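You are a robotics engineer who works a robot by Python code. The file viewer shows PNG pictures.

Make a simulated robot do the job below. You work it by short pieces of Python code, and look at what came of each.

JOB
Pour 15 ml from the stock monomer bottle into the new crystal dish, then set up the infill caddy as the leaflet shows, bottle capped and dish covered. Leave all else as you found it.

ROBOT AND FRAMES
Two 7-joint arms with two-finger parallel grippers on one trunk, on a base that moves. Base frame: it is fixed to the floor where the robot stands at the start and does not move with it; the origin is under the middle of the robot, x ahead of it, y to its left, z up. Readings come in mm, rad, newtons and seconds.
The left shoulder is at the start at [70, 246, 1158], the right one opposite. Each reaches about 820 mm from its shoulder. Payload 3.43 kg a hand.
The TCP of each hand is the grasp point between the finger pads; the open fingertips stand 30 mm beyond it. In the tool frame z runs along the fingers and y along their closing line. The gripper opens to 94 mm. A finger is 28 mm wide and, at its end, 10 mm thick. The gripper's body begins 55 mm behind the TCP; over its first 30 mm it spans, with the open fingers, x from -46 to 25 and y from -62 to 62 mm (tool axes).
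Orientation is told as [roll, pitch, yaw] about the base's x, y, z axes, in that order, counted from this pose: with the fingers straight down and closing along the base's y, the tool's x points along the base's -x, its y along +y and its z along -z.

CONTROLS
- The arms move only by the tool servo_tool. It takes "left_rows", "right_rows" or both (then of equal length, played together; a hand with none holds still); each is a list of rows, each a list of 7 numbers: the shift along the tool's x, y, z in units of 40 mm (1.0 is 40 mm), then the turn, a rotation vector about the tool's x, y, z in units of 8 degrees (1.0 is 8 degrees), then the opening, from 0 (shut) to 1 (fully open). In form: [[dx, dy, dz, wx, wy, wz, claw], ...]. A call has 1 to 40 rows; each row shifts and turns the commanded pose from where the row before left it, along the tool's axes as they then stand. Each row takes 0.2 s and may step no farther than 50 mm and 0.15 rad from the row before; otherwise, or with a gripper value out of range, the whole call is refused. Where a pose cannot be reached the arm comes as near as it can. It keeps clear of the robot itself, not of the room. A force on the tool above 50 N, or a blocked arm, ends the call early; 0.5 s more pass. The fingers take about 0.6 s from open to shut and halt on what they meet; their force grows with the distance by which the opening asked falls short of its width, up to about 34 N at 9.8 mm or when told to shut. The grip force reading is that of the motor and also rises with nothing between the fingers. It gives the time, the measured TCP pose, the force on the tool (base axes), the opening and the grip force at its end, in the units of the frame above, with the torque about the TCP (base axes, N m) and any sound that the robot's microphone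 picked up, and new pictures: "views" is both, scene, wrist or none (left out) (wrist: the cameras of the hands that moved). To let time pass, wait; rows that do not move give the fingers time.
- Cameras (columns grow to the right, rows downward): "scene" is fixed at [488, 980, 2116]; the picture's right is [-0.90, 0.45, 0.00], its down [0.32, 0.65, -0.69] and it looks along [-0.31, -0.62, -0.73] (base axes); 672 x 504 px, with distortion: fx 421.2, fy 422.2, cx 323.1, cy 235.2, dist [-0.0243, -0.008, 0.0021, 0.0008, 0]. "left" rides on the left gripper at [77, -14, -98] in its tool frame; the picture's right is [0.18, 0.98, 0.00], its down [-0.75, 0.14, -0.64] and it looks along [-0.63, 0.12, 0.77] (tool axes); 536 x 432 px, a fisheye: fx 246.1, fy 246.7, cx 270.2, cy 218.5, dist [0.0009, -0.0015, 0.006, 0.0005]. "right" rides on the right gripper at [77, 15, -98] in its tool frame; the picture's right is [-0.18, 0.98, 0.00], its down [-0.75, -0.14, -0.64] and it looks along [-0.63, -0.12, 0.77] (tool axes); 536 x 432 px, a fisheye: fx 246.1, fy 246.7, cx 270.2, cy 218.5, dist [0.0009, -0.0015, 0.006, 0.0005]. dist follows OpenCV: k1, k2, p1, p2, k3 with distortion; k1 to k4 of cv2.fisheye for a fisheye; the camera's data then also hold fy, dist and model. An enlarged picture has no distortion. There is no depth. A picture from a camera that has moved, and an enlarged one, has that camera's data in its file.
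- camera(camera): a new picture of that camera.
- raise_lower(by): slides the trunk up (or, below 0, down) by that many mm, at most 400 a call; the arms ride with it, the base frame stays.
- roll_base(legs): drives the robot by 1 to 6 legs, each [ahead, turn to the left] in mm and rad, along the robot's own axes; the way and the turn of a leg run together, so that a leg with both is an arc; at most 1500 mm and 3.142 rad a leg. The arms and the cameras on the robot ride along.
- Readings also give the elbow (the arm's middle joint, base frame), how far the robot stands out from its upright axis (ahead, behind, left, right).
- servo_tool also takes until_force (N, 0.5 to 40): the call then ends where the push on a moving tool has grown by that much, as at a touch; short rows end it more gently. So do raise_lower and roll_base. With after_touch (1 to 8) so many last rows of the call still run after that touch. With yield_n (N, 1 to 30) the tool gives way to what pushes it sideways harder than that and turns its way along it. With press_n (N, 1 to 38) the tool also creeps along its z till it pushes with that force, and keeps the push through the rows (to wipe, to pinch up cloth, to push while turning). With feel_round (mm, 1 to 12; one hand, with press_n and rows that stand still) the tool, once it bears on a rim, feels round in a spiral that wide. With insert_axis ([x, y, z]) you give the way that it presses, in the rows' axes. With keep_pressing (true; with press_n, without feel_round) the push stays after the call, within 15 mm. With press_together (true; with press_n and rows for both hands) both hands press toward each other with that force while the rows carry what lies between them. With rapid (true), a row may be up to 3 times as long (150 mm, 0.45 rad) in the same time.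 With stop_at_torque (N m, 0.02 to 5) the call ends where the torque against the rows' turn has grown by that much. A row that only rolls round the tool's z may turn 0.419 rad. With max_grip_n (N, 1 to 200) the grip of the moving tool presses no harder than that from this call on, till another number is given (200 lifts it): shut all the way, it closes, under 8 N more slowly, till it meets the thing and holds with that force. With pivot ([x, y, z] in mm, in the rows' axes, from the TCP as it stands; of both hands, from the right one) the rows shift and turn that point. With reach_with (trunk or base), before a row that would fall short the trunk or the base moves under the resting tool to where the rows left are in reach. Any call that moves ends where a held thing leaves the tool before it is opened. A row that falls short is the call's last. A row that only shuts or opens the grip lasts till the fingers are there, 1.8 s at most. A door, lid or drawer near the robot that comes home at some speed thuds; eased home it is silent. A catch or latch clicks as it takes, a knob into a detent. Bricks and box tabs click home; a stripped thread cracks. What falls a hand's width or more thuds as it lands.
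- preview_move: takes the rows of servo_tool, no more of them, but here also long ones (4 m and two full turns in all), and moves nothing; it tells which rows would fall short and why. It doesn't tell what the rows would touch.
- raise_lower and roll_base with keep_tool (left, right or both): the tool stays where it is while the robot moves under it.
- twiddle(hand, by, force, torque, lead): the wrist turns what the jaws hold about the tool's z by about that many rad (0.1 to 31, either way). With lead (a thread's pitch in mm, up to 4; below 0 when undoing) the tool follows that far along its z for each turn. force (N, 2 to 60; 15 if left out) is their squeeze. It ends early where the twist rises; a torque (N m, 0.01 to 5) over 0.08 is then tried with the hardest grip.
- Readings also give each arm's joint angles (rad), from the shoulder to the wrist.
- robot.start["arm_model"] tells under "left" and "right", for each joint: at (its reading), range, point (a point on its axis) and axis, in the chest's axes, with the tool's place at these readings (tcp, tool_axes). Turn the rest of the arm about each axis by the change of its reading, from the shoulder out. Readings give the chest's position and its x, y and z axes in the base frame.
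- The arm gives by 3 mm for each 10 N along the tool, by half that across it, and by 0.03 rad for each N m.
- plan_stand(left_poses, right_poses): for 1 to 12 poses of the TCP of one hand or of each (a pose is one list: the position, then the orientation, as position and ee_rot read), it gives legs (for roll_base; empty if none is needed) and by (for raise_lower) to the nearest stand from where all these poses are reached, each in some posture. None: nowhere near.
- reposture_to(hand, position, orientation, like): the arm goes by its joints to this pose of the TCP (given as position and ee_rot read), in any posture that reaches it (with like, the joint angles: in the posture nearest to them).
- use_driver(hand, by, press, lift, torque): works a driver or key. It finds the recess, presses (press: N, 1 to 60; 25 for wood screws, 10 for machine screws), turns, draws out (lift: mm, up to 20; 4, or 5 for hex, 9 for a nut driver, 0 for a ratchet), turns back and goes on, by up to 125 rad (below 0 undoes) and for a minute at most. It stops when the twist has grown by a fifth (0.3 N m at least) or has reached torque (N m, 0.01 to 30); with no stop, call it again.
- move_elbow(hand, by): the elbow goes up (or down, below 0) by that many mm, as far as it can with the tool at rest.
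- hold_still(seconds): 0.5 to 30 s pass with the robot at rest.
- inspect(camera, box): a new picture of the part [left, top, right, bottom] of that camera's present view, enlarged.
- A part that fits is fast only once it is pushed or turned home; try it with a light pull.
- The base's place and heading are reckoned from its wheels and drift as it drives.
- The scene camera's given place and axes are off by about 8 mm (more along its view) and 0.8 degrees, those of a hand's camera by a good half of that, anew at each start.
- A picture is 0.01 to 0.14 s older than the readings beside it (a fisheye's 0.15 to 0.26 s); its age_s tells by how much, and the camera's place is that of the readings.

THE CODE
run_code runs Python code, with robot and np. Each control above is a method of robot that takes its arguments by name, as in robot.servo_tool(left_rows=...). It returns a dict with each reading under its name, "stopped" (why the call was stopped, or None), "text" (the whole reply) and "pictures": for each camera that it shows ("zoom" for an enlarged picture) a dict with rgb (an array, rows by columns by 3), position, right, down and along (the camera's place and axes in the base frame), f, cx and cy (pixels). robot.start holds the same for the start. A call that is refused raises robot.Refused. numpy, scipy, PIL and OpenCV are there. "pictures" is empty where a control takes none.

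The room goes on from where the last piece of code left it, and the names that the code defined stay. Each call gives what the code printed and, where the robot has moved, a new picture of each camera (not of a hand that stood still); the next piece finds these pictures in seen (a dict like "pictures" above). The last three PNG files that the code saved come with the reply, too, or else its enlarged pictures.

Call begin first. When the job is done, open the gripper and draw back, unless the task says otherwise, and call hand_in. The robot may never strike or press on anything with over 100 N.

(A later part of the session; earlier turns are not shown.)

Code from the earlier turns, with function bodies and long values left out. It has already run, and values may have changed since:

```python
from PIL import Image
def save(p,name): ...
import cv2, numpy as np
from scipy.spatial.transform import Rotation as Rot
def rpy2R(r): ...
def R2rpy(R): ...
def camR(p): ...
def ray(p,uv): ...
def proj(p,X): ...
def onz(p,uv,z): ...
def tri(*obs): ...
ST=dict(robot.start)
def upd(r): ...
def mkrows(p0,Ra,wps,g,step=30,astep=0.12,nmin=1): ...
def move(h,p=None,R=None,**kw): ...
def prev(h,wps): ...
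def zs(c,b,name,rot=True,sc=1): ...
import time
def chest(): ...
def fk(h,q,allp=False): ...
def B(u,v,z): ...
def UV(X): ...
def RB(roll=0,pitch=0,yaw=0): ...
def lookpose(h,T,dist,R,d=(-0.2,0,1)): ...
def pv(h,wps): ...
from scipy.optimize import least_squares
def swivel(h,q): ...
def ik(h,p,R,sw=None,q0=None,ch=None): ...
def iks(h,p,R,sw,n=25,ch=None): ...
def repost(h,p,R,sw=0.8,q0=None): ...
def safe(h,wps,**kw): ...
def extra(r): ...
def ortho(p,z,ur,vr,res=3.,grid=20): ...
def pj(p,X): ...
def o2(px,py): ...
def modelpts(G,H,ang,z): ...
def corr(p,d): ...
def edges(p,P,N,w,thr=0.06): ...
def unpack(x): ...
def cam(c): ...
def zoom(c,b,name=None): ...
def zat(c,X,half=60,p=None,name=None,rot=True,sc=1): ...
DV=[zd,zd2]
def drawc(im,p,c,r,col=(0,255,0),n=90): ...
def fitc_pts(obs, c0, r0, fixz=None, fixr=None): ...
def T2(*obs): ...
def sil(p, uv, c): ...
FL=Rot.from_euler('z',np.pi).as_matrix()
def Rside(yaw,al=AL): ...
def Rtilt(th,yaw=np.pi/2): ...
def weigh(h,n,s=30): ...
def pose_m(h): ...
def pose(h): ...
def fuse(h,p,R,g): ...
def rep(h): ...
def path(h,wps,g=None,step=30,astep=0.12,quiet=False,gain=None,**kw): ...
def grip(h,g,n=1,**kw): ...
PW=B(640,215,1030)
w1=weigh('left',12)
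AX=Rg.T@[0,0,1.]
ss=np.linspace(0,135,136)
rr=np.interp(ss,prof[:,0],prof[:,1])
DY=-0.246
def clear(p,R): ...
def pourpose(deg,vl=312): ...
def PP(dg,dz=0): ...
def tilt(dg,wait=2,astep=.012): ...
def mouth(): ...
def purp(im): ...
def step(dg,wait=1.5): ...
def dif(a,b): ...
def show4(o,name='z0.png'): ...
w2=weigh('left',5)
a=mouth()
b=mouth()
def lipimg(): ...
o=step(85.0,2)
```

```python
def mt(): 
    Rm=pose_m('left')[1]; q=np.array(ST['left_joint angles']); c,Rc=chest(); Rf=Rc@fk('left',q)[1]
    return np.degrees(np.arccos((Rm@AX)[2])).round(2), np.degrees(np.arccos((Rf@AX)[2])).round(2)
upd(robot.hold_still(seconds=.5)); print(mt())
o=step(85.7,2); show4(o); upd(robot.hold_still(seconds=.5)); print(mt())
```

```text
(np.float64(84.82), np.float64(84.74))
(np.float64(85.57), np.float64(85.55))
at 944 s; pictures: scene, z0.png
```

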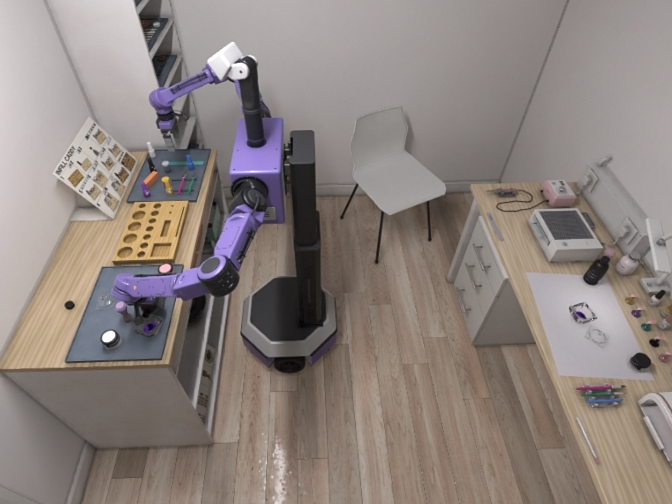

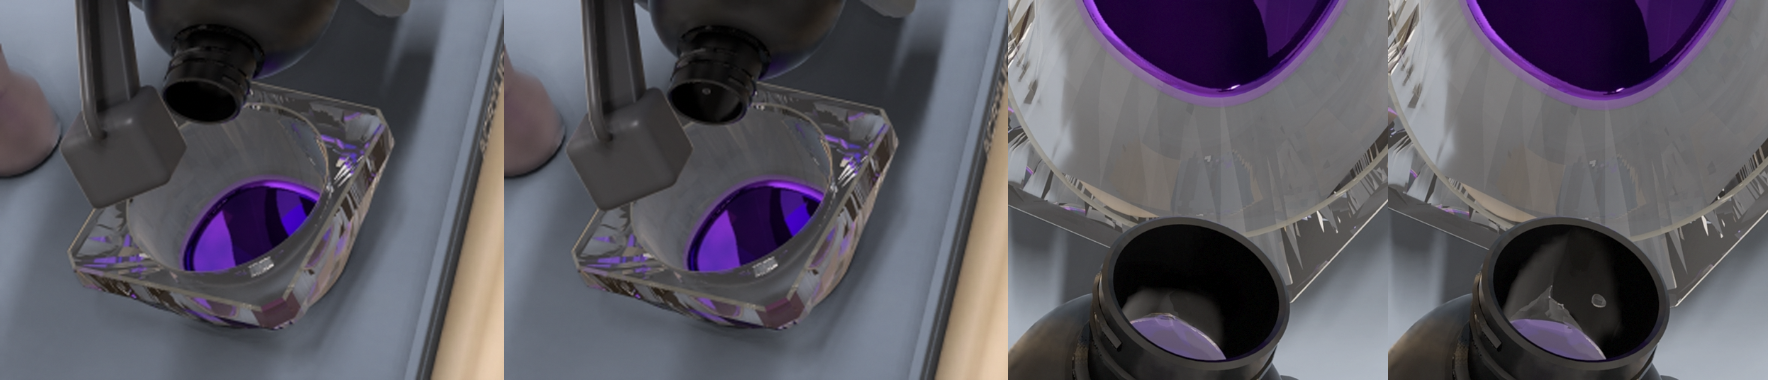

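```python
o=step(86.4,2); show4(o); upd(robot.hold_still(seconds=.5)); print(mt())
```

```text
(np.float64(86.43), np.float64(86.45))
at 948 s; pictures: scene, z0.png
```

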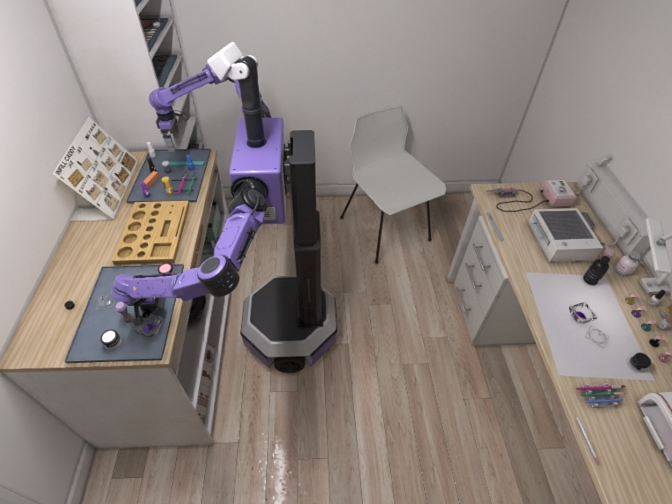

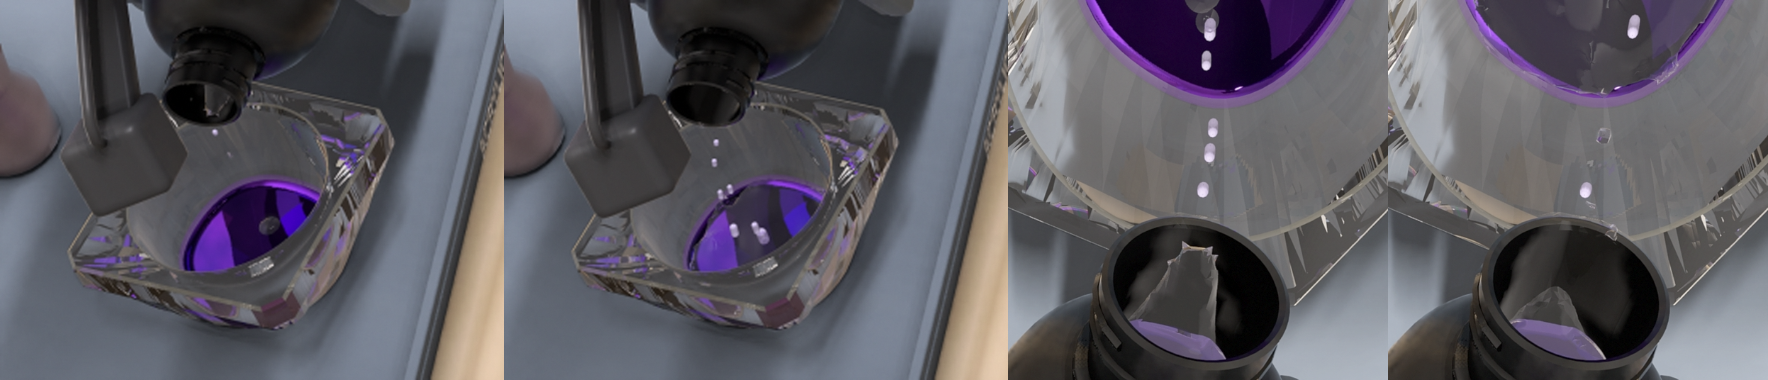

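```python
ims=[]
for s_ in [2,3,5]:
    robot.hold_still(seconds=s_); ims.append(lipimg())
ims.append(zoom('scene',[135,310,165,338])['rgb'])
show4(ims)
f=cam('left'); z=zat('left',B(622,318,860),75,f,'z1.png',rot=False,sc=1.3)
t=time.time(); w=weigh('left',1,10); print(time.time()-t)
```

```text
weigh [-1.3] mean [-0.05  0.03 -1.3 ]
7.685504674911499
at 968 s; pictures: scene, z0.png, z1.png
```

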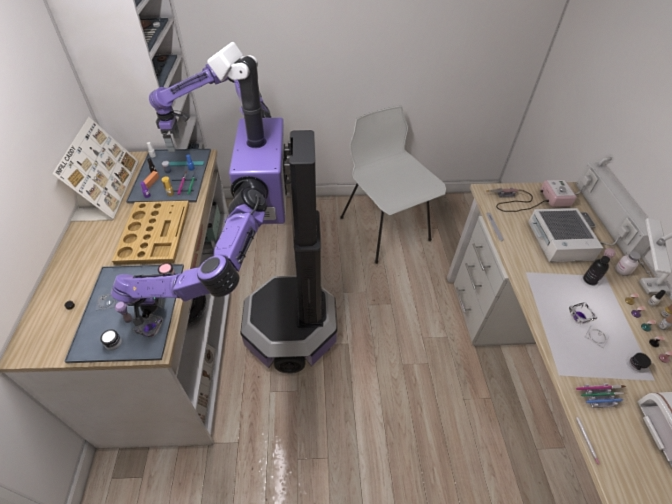

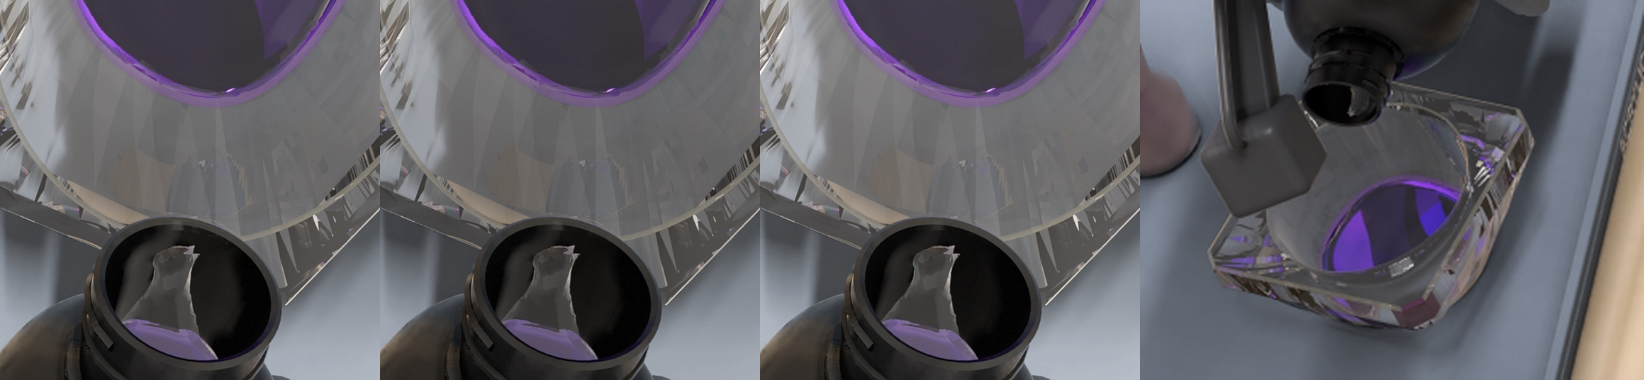

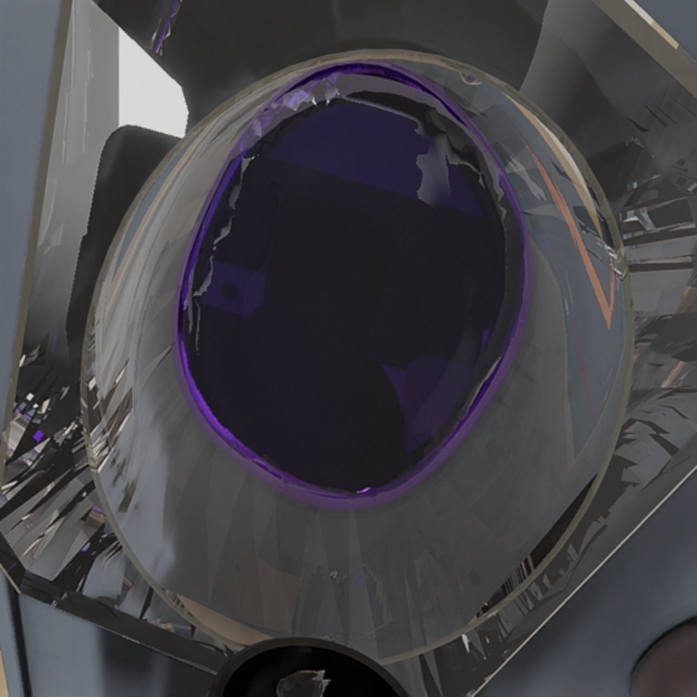

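```python
W0=np.r_[w1,w2]; print(W0.mean(),W0.std())
w3=weigh('left',8); print('ml',(w3.mean()-W0.mean())/9.81e-3/0.96)
show4([lipimg(),zoom('scene',[135,310,165,338])['rgb']])
```

```text
-1.3282352941176472 0.03166651490281123
weigh [-1.25 -1.33 -1.38 -1.29 -1.32 -1.26 -1.32 -1.24] mean [-0.001  0.01  -1.299]
ml 3.1308713597569566
at 1208 s; pictures: scene, z0.png
```

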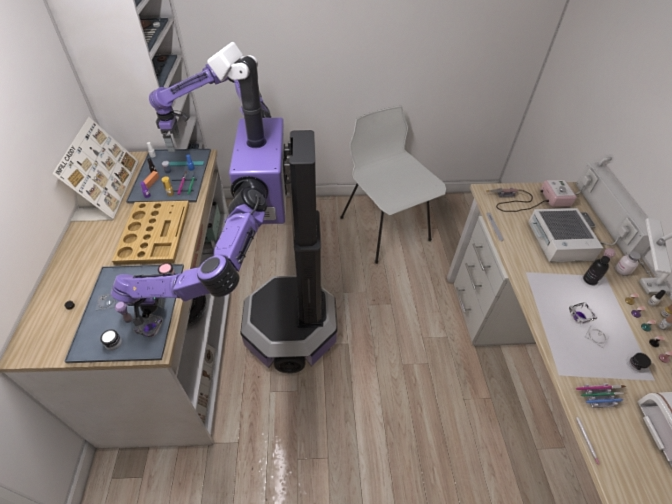

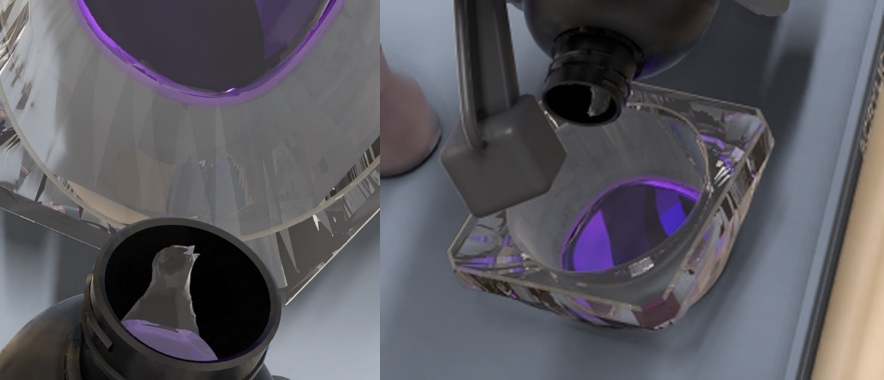

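```python
o=step(87.2,2); show4(o)
upd(robot.hold_still(seconds=12)); print(mt())
w4=weigh('left',10); print('ml',(w4.mean()-W0.mean())/9.81e-3/0.96)
f=cam('left'); z4=zat('left',B(622,318,860),75,f,'z1.png',rot=False,sc=1.3)
s4=zoom('scene',[135,310,165,338],'z2.png')
```

```text
(np.float64(87.17), np.float64(87.27))
weigh [-1.12 -1.18 -1.08 -1.2  -1.16 -1.1  -1.11 -1.16 -1.17 -1.15] mean [-0.011 -0.003 -1.143]
ml 19.669055185784828
at 1524 s; pictures: scene, z0.png, z1.png, z2.png
```

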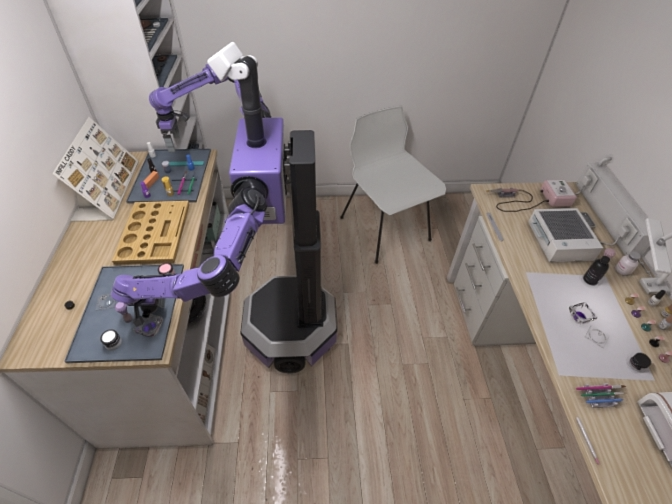

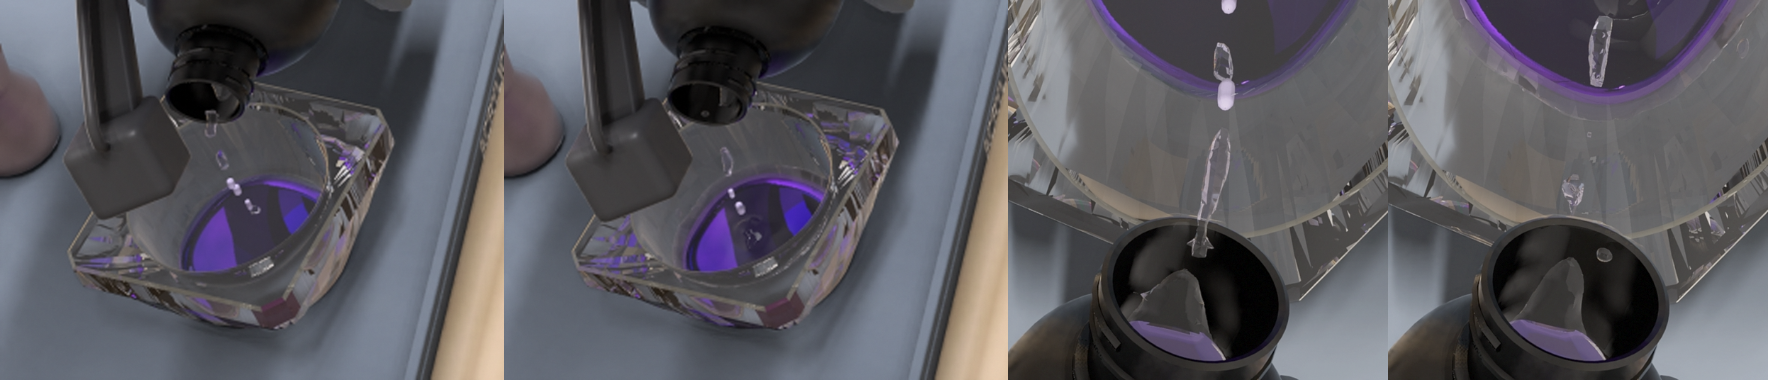

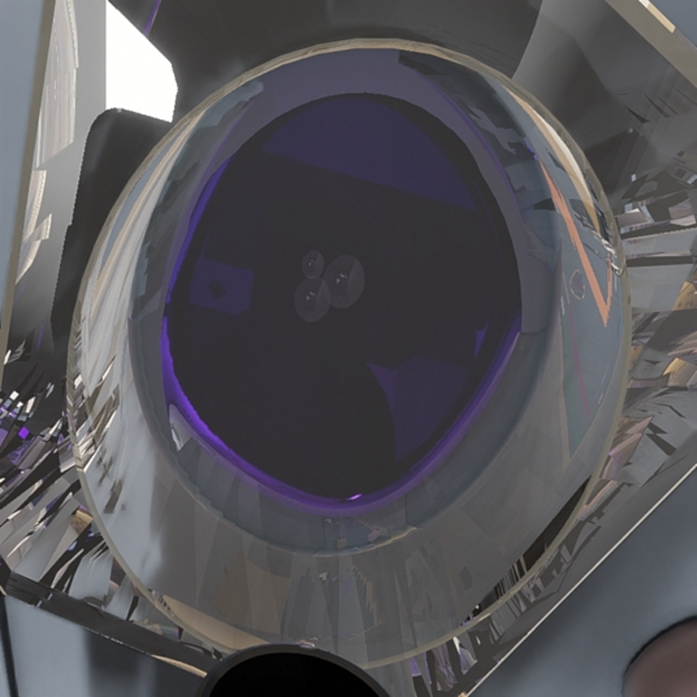

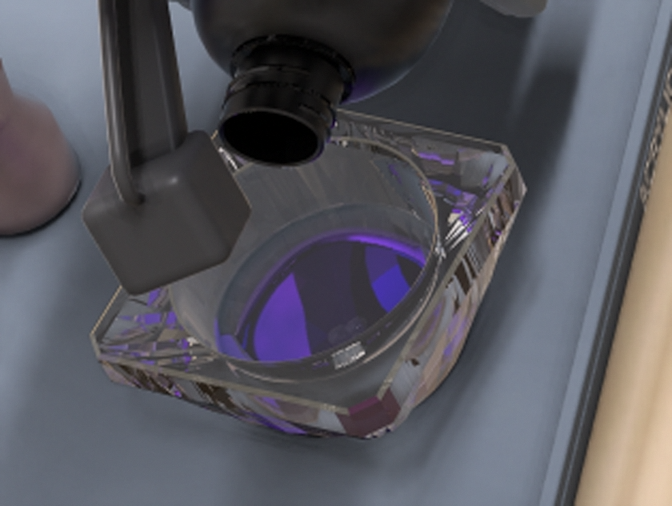

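```python
r=path('left',[PP(80),PP(70),PP(60)],astep=.03,step=10)
r=path('left',[PP(50),PP(40),PP(20),PP(0),(PW,Rtilt(0))],astep=.04,step=12)
robot.hold_still(seconds=8)
w5=weigh('left',16); print('g',(w5.mean()-w1.mean())/9.81e-3, 'all',(np.r_[w4,w5].mean()-W0.mean())/9.81e-3)
s5=zoom('scene',[135,310,165,338],'z2.png')
```

```text
left UV [621.4 256.6 911.4] meas [621.5 257.4 912.3] F [0.4, -0.5, -0.5] w 59.3 gf 19.4 stop None
left UV [ 639.6  214.9 1029.6] meas [ 639.3  214.9 1029.2] F [-0.2, -0.2, -0.9] w 59.3 gf 19.6 stop None
weigh [-1.2  -1.12 -1.2  -1.15 -1.16 -1.11 -1.12 -1.13 -1.15 -1.17 -1.15 -1.13 -1.21 -1.14 -1.16 -1.15] mean [-0.003 -0.009 -1.153]
g 18.369860686374444 all 18.24714830651151
at 2023 s; pictures: scene, left, z2.png
```

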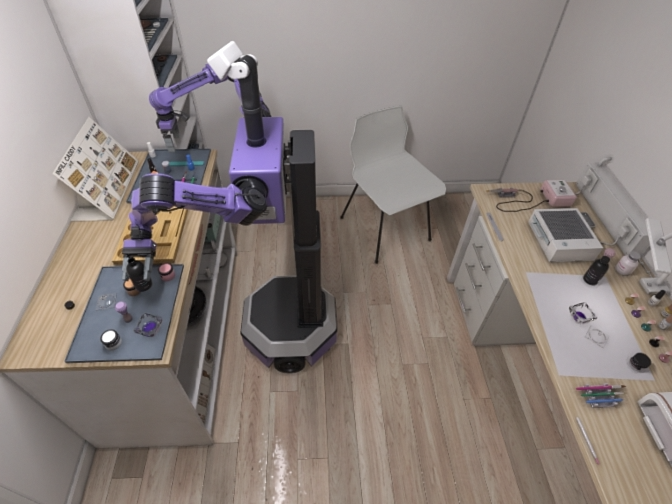

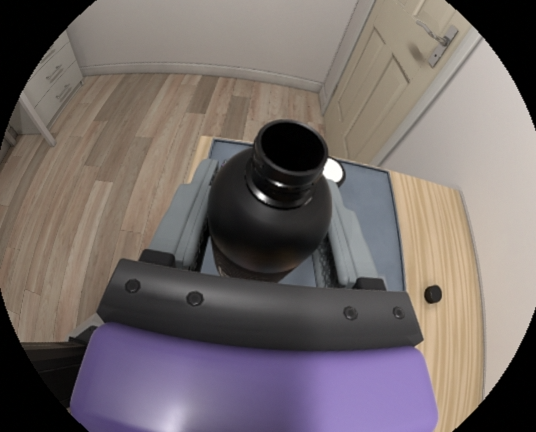

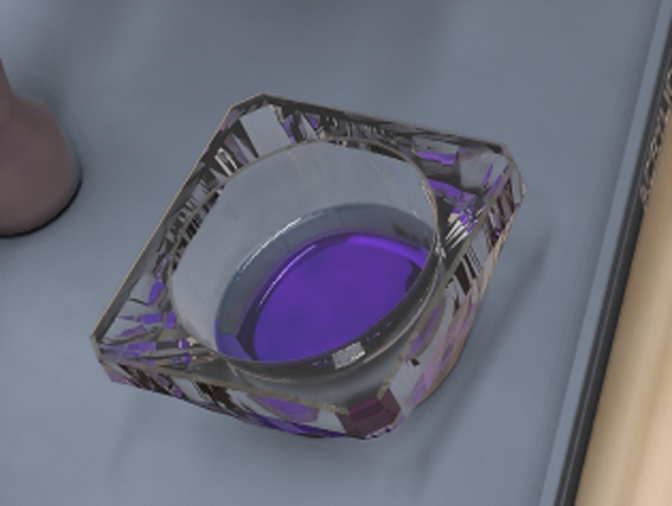

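```python
def enh(im,lo=40,hi=130): return np.clip((im.astype(float)-lo)/(hi-lo)*255,0,255).astype(np.uint8)
im=Image.fromarray(enh(z4['rgb'],30,115)).resize((1045,1045),Image.BICUBIC); im.save('z0.png')
r=safe('left',[(B(660,235,1010),Rtilt(0.5,1.3))],step=12,astep=.04)
robot.hold_still(seconds=2)
f=cam('left'); z6=zat('left',B(622,322,862),45,f,'z1.png',rot=False,sc=1.8)
```

```text
left UV [ 659.8  235.2 1009.8] meas [ 659.4  235.5 1009.3] F [-1.1, -0.9, -1.2] w 59.3 gf 19.5 stop None
at 2029 s; pictures: scene, left, z0.png, z1.png
```

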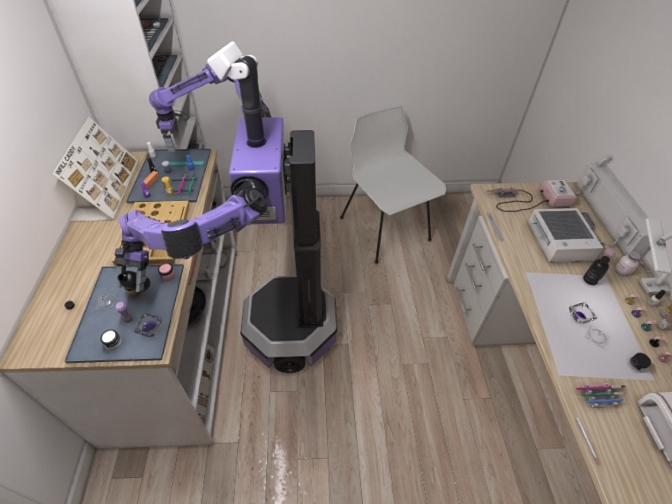

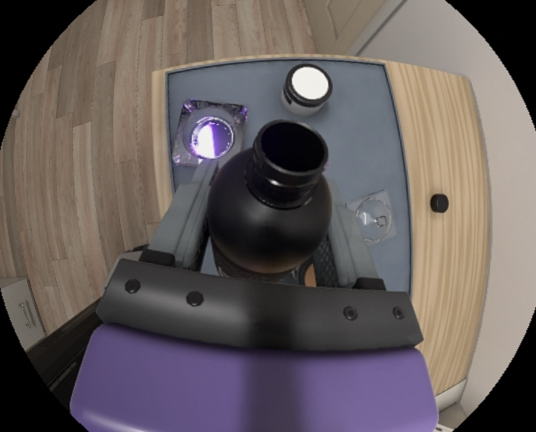

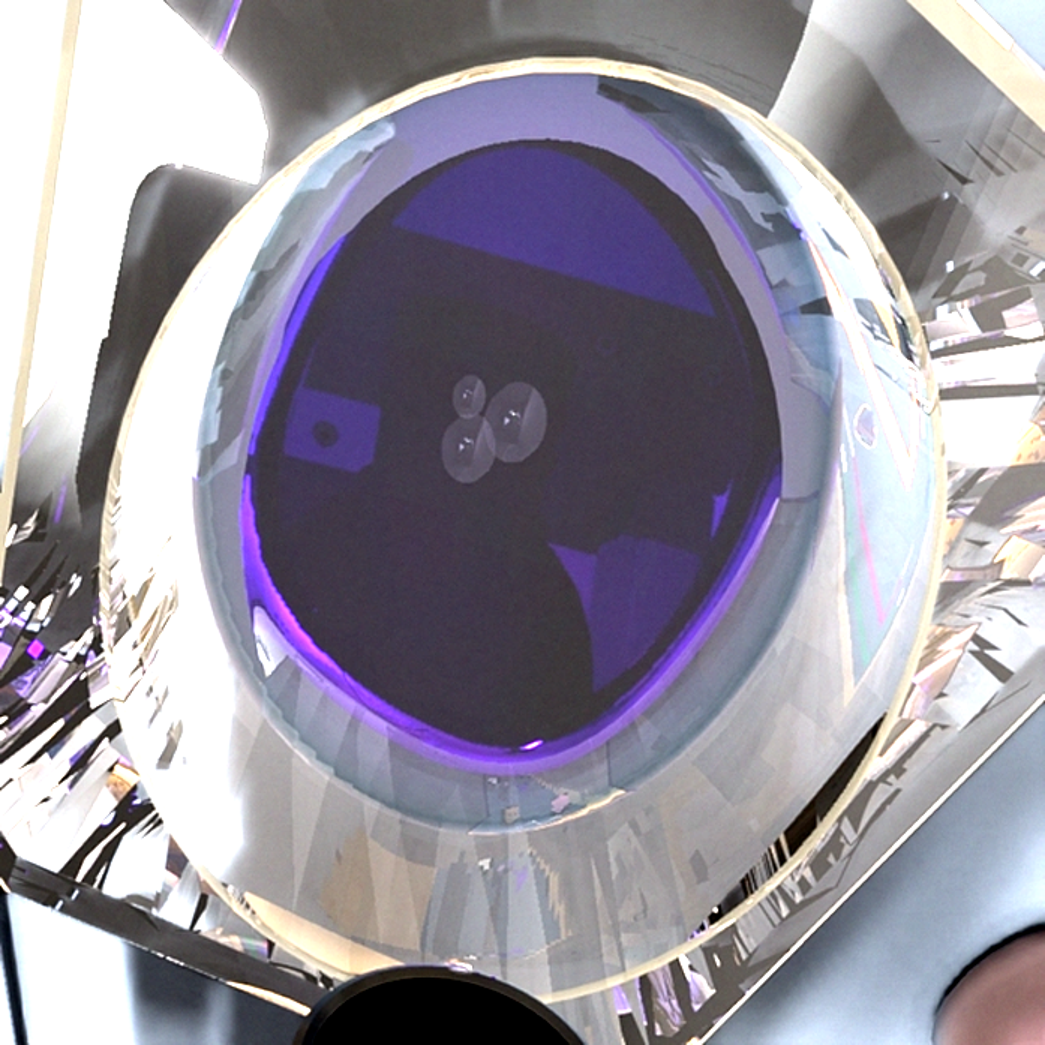

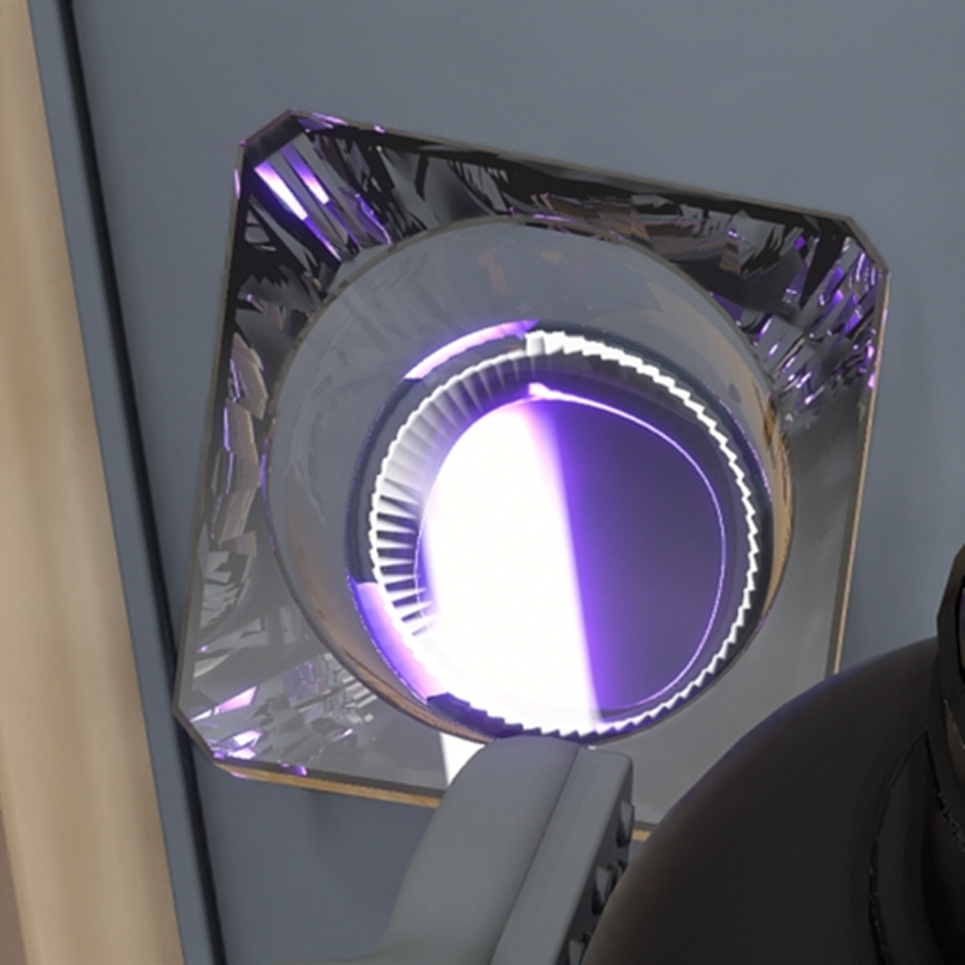

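```python
def conc(p,rimpts,liq,sc=1):
    rimpts=[np.array(a)/sc for a in rimpts]; liq=[np.array(a)/sc for a in liq]
    c,e=fitc_pts([(p,rimpts)],(622,322,878.5),29.7,fixz=878.3)
    def f(x): return [np.linalg.norm(UV(onz(p,a,x[0]))[:2]-c[:2])-x[1] for a in liq]
    s=least_squares(f,[855,27]); print(c,round(e,2),'level z,r',s.x,np.abs(s.fun).mean().round(2))
conc(z4,[(570,73),(110,560),(936,500),(780,872),(300,170),(240,900)],[(197,500),(270,715),(480,833),(625,792),(770,620),(838,400),(300,220)],1.5)
conc(z6,[(530,222),(270,480),(793,520),(372,680),(340,300)],[(530,320),(347,530),(410,375),(430,700),(700,395)])
conc(DV[2],[(460,161),(278,380),(670,440),(490,690)],[(455,219),(319,390),(599,390),(482,591)])
conc(DV[1],[(545,135),(290,300),(725,245),(470,424)],[(545,313),(370,403),(665,360),(440,345)])
conc(DV[4],[(410,154),(212,410),(589,400),(390,661)],[(480,243),(333,420),(485,621),(380,550),(380,305)])
im=Image.fromarray(enh(s5['rgb'],30,150)); im.save('z0.png')
```

```text
[622.867 323.17  878.3    29.302] 0.07 level z,r [857.332  25.413] 0.44
[624.595 324.123 878.3    29.552] 0.08 level z,r [857.374  26.013] 0.5
[621.941 322.514 878.3    29.484] 0.07 level z,r [845.507  24.284] 0.07
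[622.222 321.295 878.3    29.199] 0.02 level z,r [847.256  23.756] 0.5
[622.982 323.24  878.3    29.432] 0.06 level z,r [843.998  24.255] 0.68
at 2029 s; pictures: z0.png
```

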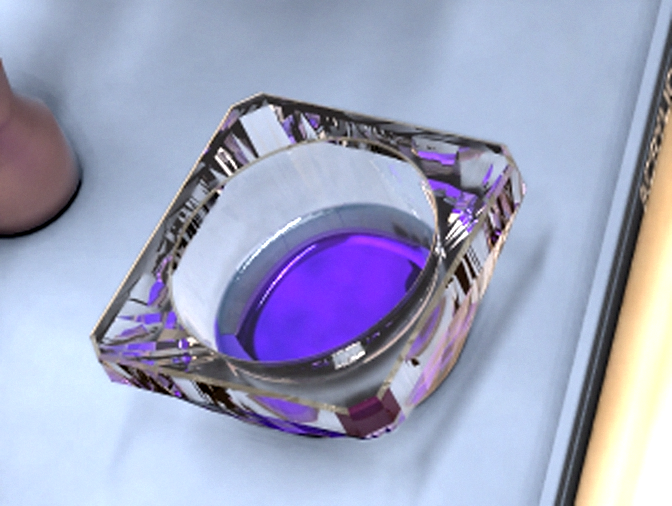

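```python
Rb=Rside(1.0)
r=safe('left',[(B(720,130,1020),Rside(1.2)),(B(795,92,1000),Rb),(B(795,92,930),Rb)],step=14,astep=.04)
r=path('left',[(B(795,92,908),Rb)],step=2,until_force=3)
print(r['text'][:0], ST['left_wrist_force'])
```

```text
left UV [795.7  92.5 929.9] meas [796.2  92.9 929.9] F [-0.1, 0.6, -2.0] w 59.3 gf 19.4 stop None
  >> stopped in row 11 (left hand): the force on the tool changed by as much as was asked; the commanded pose now lies on the row's line, as far along as the tool got
left UV [795.4  91.4 914.4] meas [795.4  91.4 914.4] F [0.4, 0.1, 0.5] w 59.3 gf 19.4 stop stopped in row 11 (left hand): the force on the tool changed by as much as was asked; the commanded pose now lies on the row's line, as far along as the tool got
 [0.4, 0.1, 0.5]
at 2037 s; pictures: scene, left
```

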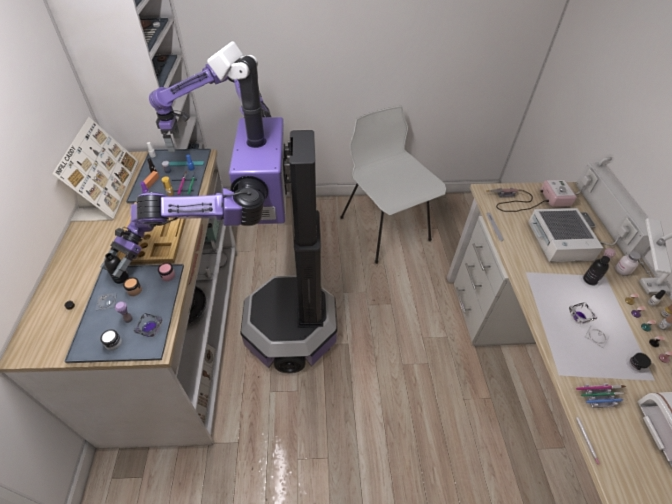

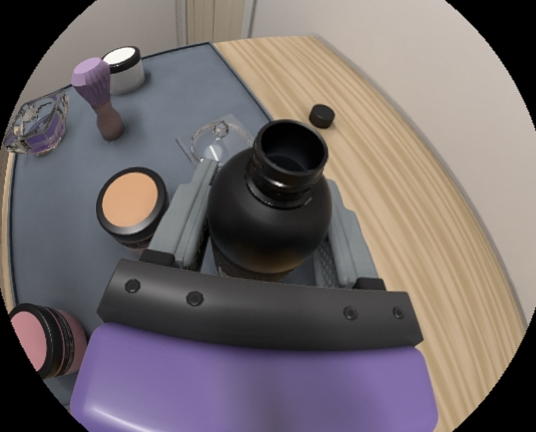

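```python
r=grip('left',0.68,2); r=grip('left',0.9,2)
p,R=pose('left')
r=path('left',[(p-70*R[:,2]+[0,0,10],R),(p-70*R[:,2]+[0,0,60],R)],step=15)
robot.hold_still(seconds=.5)
f=cam('left'); zb3=zat('left',B(795,92,971),25,f,'z0.png',rot=False)
def Rd_(yaw,al): return RB(0,-al,yaw)@FL
YD=np.pi/2+DY
Rdg=Rd_(YD,np.radians(45))
r=safe('left',[(B(700,60,1060),Rd_(1.2,.9)),(B(610,200,1000),Rdg),(B(600,235,945),Rdg)],g=1.0,step=20)
robot.hold_still(seconds=.5)
f=cam('left'); zd5=zat('left',B(622,322,860),60,f,'z1.png',rot=False,sc=1.6)
```

```text
left UV [795.3  91.4 914.2] meas [795.3  91.5 913.9] F [0.0, 0.1, 0.0] w 63.4 gf 0.1 stop None
left UV [795.4  91.4 914.1] meas [795.5  91.3 913.7] F [-0.2, -0.4, -0.3] w 84.7 gf 0.0 stop None
left UV [ 761.9   37.6 1003. ] meas [ 762.5   37.4 1002.6] F [0.2, 0.2, 0.2] w 84.7 gf 0.0 stop None
left UV [598.9 235.6 944.7] meas [597.9 236.  944.5] F [0.5, -0.3, 0.5] w 94.0 gf 0.1 stop None
at 2046 s; pictures: scene, left, z0.png, z1.png
```

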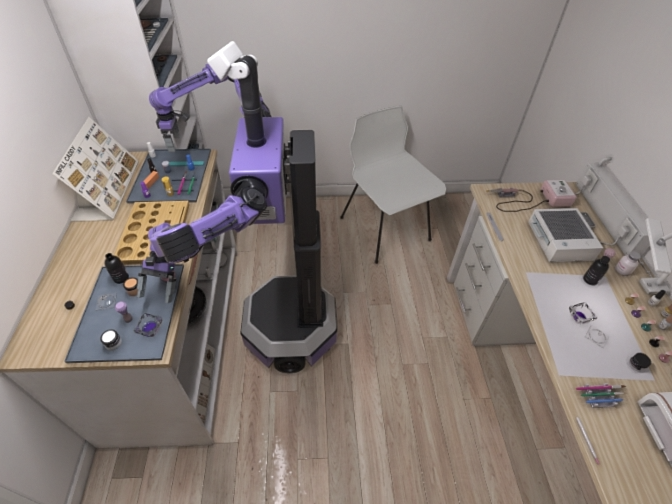

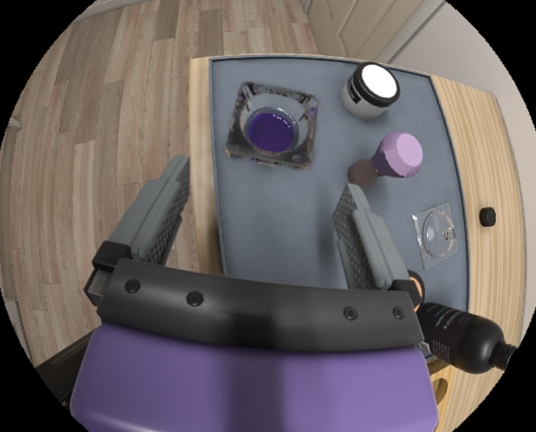

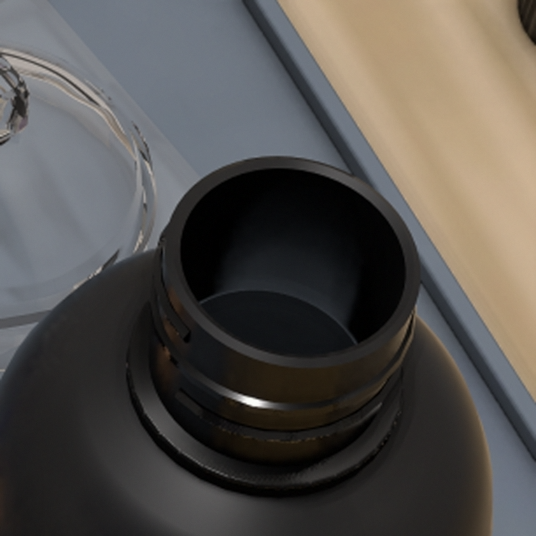

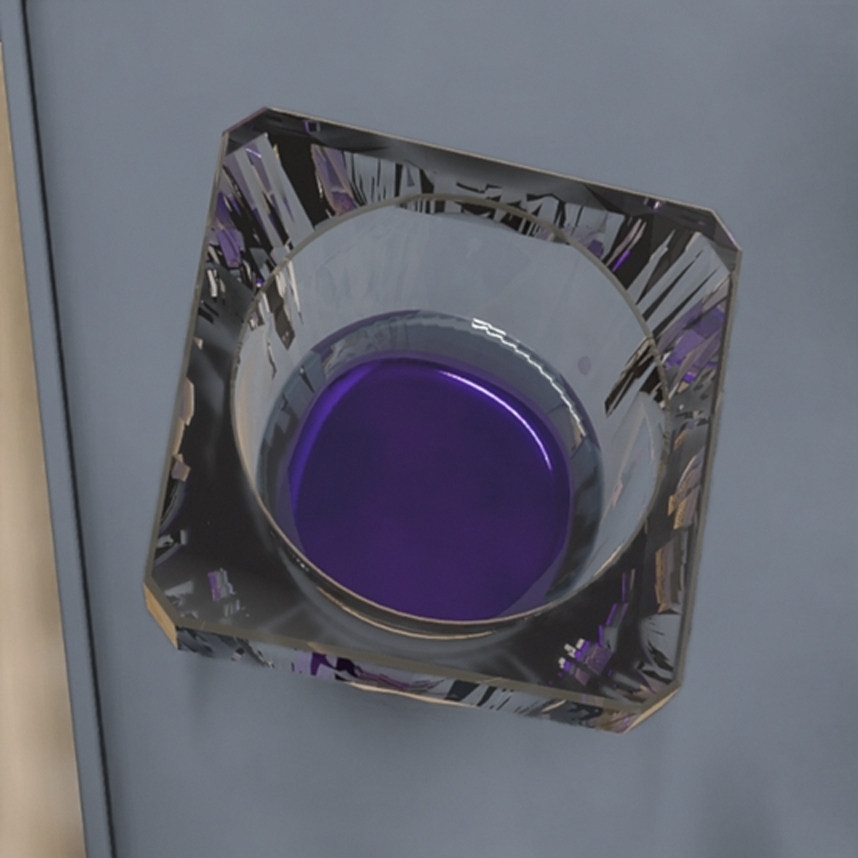

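```python
conc(zd5,[(440,199),(236,400),(668,430),(450,620),(320,228),(580,250)],[(420,311),(257,460),(604,480),(320,343),(530,350),(570,570)])
cs=[UV(onz(zd5,a,877.5)) for a in [(268,107),(222,132),(143,585),(177,626),(643,713),(680,688),(741,251),(713,208)]]
cs=np.array(cs); print(cs[:,:2], cs.mean(0))
for i,j in [(2,1),(5,6),(3,4),(0,7)]: d=cs[j]-cs[i]; print(np.degrees(np.arctan2(d[1],d[0])).round(2),np.linalg.norm(d).round(1))
print('width',np.linalg.norm((cs[1]+cs[2])/2-(cs[5]+cs[6])/2),np.linalg.norm((cs[3]+cs[4])/2-(cs[0]+cs[7])/2))
print(fitc_pts([(zb3,[(275,168),(181,240),(230,335),(320,357),(406,275),(360,197)])],(795,92,971),10.45,fixr=10.45))
print(fitc_pts([(zb3,[(275,168),(181,240),(230,335),(320,357),(406,275),(360,197)])],(795,92,971),10.45,fixz=971))
```

```text
[623.017 323.968 878.3    29.679] 0.17 level z,r [857.077  25.761] 0.5
[[601.956 367.661]
 [595.372 364.227]
 [578.991 302.127]
 [582.89  296.342]
 [644.56  280.222]
 [650.179 283.324]
 [666.531 345.235]
 [663.197 351.653]] [622.96  323.849 877.5  ]
75.22 64.2
75.2 64.0
-14.65 63.7
-14.65 63.3
width 73.63975181382713 73.82273025083208
(array([797.095,  92.41 , 971.872,  10.45 ]), np.float64(0.06299868095134238))
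(array([797.531,  92.955, 971.   ,  10.511]), np.float64(0.06324061814497481))
at 2046 s; pictures: none, as the robot has not moved
```

```python
DISH=np.array([622.6,322.8]); YD=np.radians(90-14.7); Rdg=Rd_(YD,np.radians(45))
pd_=B(*DISH,873)
r=path('left',[(pd_-60*Rdg[:,2]+[0,0,5],Rdg)],step=15)
r=path('left',[(pd_,Rdg)],step=6,until_force=4)
if not r['stopped']:
    r=grip('left',0.0,max_grip_n=25); r=grip('left',0.0,3)
    PD0=pose('left')
    r=path('left',[(pd_+[0,0,15],Rdg)],step=4)
```

```text
left UV [612.6 281.6 920.2] meas [614.  281.2 919.7] F [-0.3, 0.2, -0.5] w 94.0 gf 0.0 stop None
left UV [622.2 322.9 873. ] meas [621.4 323.2 873.1] F [0.4, 0.4, 0.6] w 94.0 gf 0.1 stop None
left UV [621.7 323.3 872.9] meas [620.4 324.2 872.5] F [-0.4, 0.4, 0.3] w 78.0 gf 20.7 stop None
left UV [621.3 323.6 872.8] meas [620.4 324.3 872.5] F [-0.6, 0.7, -0.3] w 78.0 gf 19.9 stop None
left UV [622.2 322.5 888.4] meas [621.6 321.9 889. ] F [-0.2, -0.6, -2.3] w 78.0 gf 20.2 stop None
at 2054 s; pictures: scene, left
```

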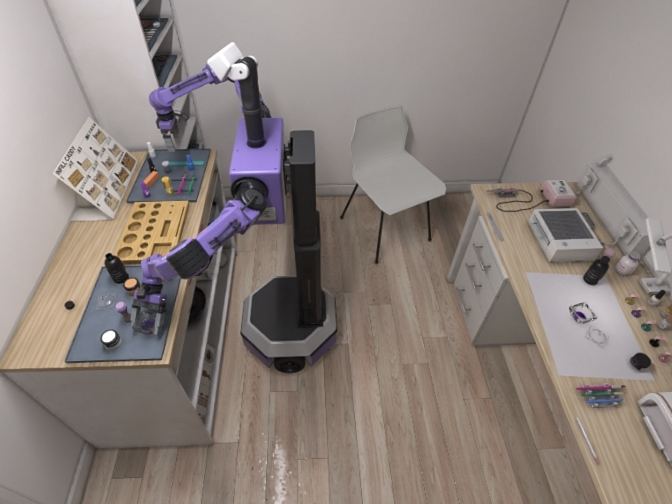

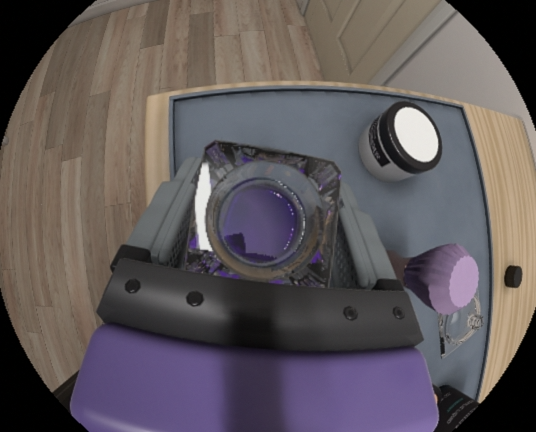

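```python
PWD=B(720,20,1030); Rw=Rd_(1.2,np.radians(45))
r=safe('left',[(pd_+[0,0,120],Rdg),(B(640,150,1030),Rdg),(PWD,Rw)],step=12,astep=.04)
robot.hold_still(seconds=6)
wd0=weigh('left',18)
zh0=zoom('left',[175,125,355,305]); Image.fromarray(zh0['rgb']).resize((1072,1072),Image.BICUBIC).save('z0.png'); PH0=pose_m('left')
```

```text
left UV [ 720.3   20.4 1030.2] meas [ 720.6   20.7 1030.4] F [0.1, -0.8, -2.4] w 78.0 gf 20.4 stop None
weigh [-2.34 -2.43 -2.4  -2.35 -2.37 -2.41 -2.39 -2.39 -2.38 -2.37 -2.39 -2.4  -2.4  -2.34 -2.4  -2.43 -2.31 -2.4 ] mean [ 0.012  0.    -2.383]
at 2608 s; pictures: scene, left, z0.png
```

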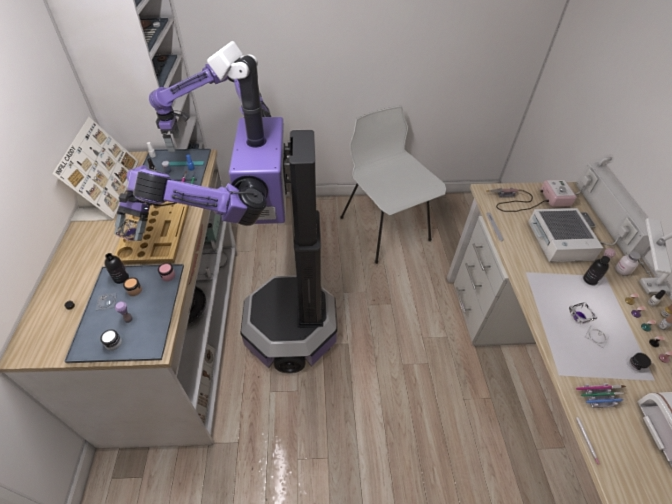

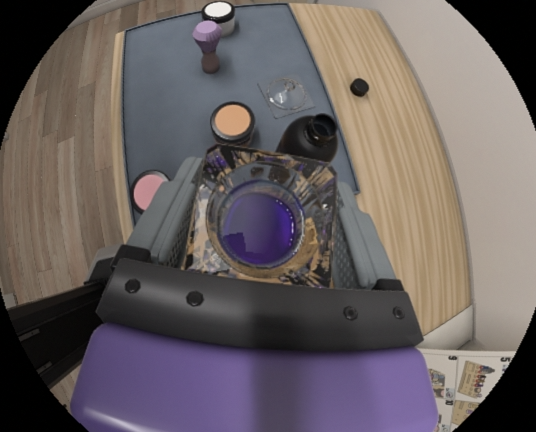

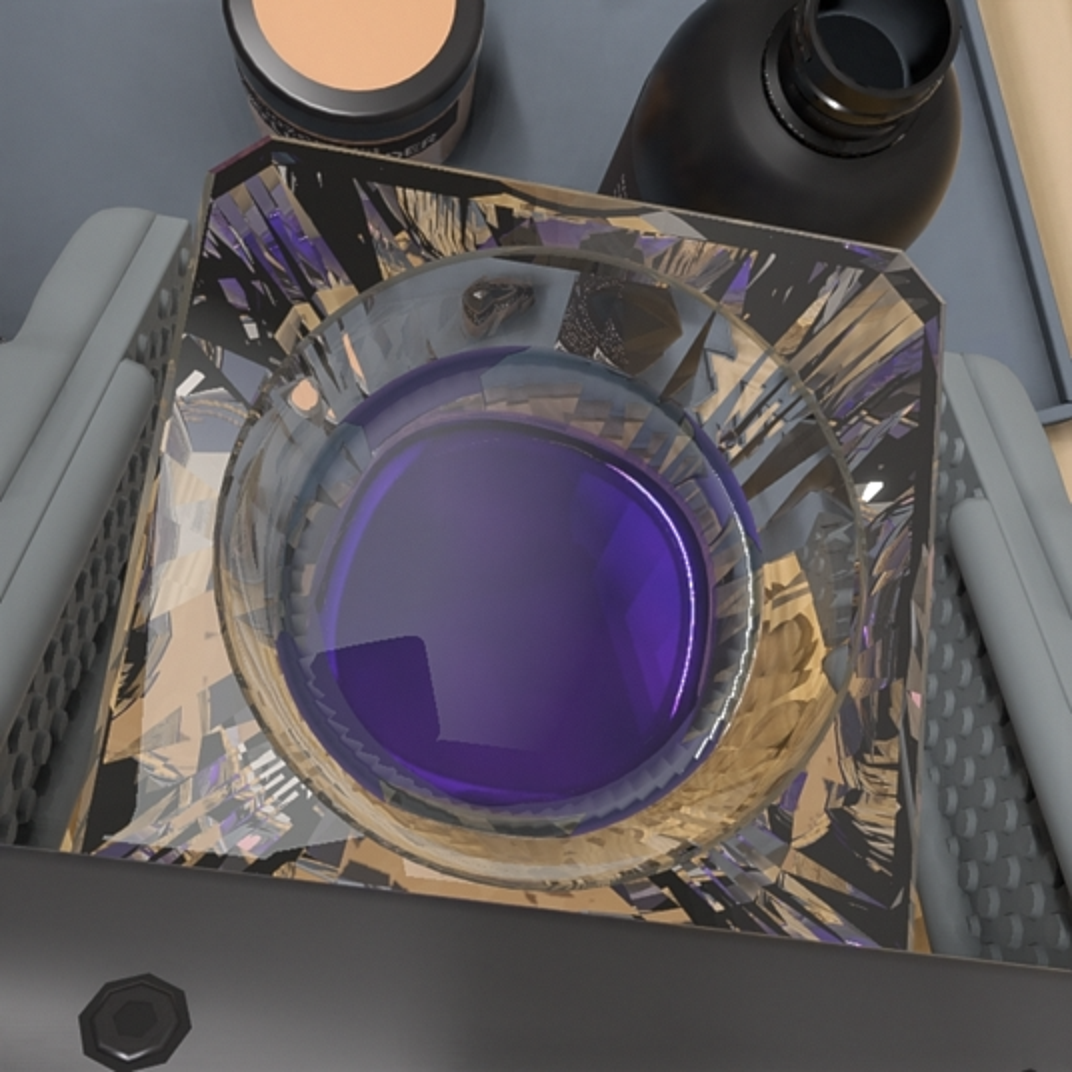

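```python
p,R=PH0
pts=[np.array(a)/2 for a in [(540,252),(221,560),(864,560),(560,886),(300,350),(790,770)]]
m,e=fitc_pts([(zh0,pts)],(720,20,1036),29.5,fixr=29.55); print(m,e,UV(p))
conc_=least_squares(lambda x:[np.linalg.norm(UV(onz(zh0,np.array(a)/2,x[0]))[:2]-m[:2])-x[1] for a in [(520,346),(276,600),(764,600),(540,838),(345,420),(700,420),(700,760),(350,760)]],[1014,26]); print('level',conc_.x-[m[2],0])
DCt=R.T@(B(*m[:3])-p); DA=Rdg.T@[0,0,1.]; DW=Rdg.T@B(np.cos(YD),np.sin(YD),0); DE=np.cross(DA,DW); print(DCt)
EDGE=DCt+37*DW
# capacity against tilt
g=np.mgrid[-30:30:.5,-30:30:.5,-32:0:.25].reshape(3,-1).T+[.25,.25,.125]
g=g[np.hypot(g[:,0],g[:,1])<np.interp(g[:,2],[-32,-21,0],[23.7,25.8,29.5])]
for dg in [50,55,58,60,62,65,68,70,75]:
    t=np.radians(dg); hgt=-(g[:,0]-29.5)*np.sin(t)+g[:,2]*np.cos(t); print(dg,[round((hgt<k).sum()*.0625/1000,1) for k in(0,1,2,3)])
MOUTH=np.array([796.8,92.0,971.3])
def Rpb(dg,yaw): 
    w=B(np.cos(yaw),np.sin(yaw),0); return Rot.from_rotvec(np.cross([0,0,1.],w)*np.radians(dg)).as_matrix()@Rd_(yaw,np.radians(45))
DP=np.array([DCt-s*DA+np.interp(s,[0,11,42.5],[37,37,28])*(DW+k*DE) for s in np.arange(0,43,1.) for k in np.linspace(-1,1,21)])
def clr2(p,R):
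    X=(p+DP@R.T)-B(*MOUTH); rad=np.hypot(X[:,0],X[:,1])
    return np.min(np.hypot(np.maximum(rad[:,None]-rr[None],0),X[:,2:3]+ss[None]))
def PB(dg,yaw=1.9,h=None,ahead=2):
    R=Rpb(dg,yaw); w=B(np.cos(yaw),np.sin(yaw),0)
    h=np.interp(dg,[0,30,45,55,60,65,70,80],[70,40,21,13,11,9.5,8.5,7]) if h is None else h
    return B(*MOUTH)+ahead*w+[0,0,h]-R@EDGE,R
q=np.array(ST['left_joint angles'])
for dg,yw in [(0,1.3),(20,1.5),(30,1.7),(45,1.9),(55,1.9),(60,1.9),(65,1.9),(70,1.9),(80,1.9)]:
    p_,R_=PB(dg,yw); q,e=ik('left',p_,R_,None,q); print(dg,round(clr2(p_,R_),1),UV(p_).round(0),q,round(e,1))
print(pv('left',[PB(0,1.3),PB(20,1.5),PB(30,1.7),PB(45),PB(60),PB(80)]))
```

```text
[ 720.629   20.531 1033.751   29.55 ] 0.17219150354324098 [ 720.576   20.723 1030.4  ]
level [-26.794  27.497]
[ 2.255  0.116 -2.484]
50 [np.float64(10.7), np.float64(12.4), np.float64(14.1), np.float64(15.9)]
55 [np.float64(7.7), np.float64(9.1), np.float64(10.7), np.float64(12.3)]
58 [np.float64(6.2), np.float64(7.5), np.float64(8.9), np.float64(10.4)]
60 [np.float64(5.2), np.float64(6.5), np.float64(7.8), np.float64(9.3)]
62 [np.float64(4.4), np.float64(5.6), np.float64(6.8), np.float64(8.2)]
65 [np.float64(3.3), np.float64(4.3), np.float64(5.5), np.float64(6.7)]
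68 [np.float64(2.3), np.float64(3.2), np.float64(4.3), np.float64(5.4)]
70 [np.float64(1.7), np.float64(2.6), np.float64(3.6), np.float64(4.6)]
75 [np.float64(0.6), np.float64(1.2), np.float64(2.0), np.float64(2.9)]
0 28.0 [ 787.   58. 1038.] [ 2.015  0.236  0.853  1.395 -0.972 -1.963 -0.212] 0.0
20 16.2 [ 794.   58. 1031.] [ 1.959  0.342  0.962  1.265 -0.806 -1.872 -0.269] 0.0
30 16.2 [ 801.   61. 1027.] [ 1.928  0.386  0.996  1.186 -0.707 -1.816 -0.212] 0.0
45 8.7 [ 805.   67. 1016.] [ 1.897  0.533  1.051  1.235 -0.703 -1.611 -0.188] 0.0
55 4.8 [ 804.   71. 1013.] [ 1.868  0.659  1.108  1.315 -0.729 -1.467 -0.29 ] 0.0
60 4.3 [ 803.   74. 1013.] [ 1.849  0.719  1.139  1.347 -0.73  -1.402 -0.346] 0.0
65 4.2 [ 802.   76. 1013.] [ 1.825  0.776  1.17   1.375 -0.722 -1.34  -0.409] 0.0
70 4.5 [ 801.   79. 1013.] [ 1.796  0.83   1.203  1.398 -0.704 -1.283 -0.477] 0.0
80 5.1 [ 799.   85. 1014.] [ 1.723  0.926  1.273  1.429 -0.637 -1.179 -0.633] 0.0
every row is in reach
at 2608 s; pictures: scene
```

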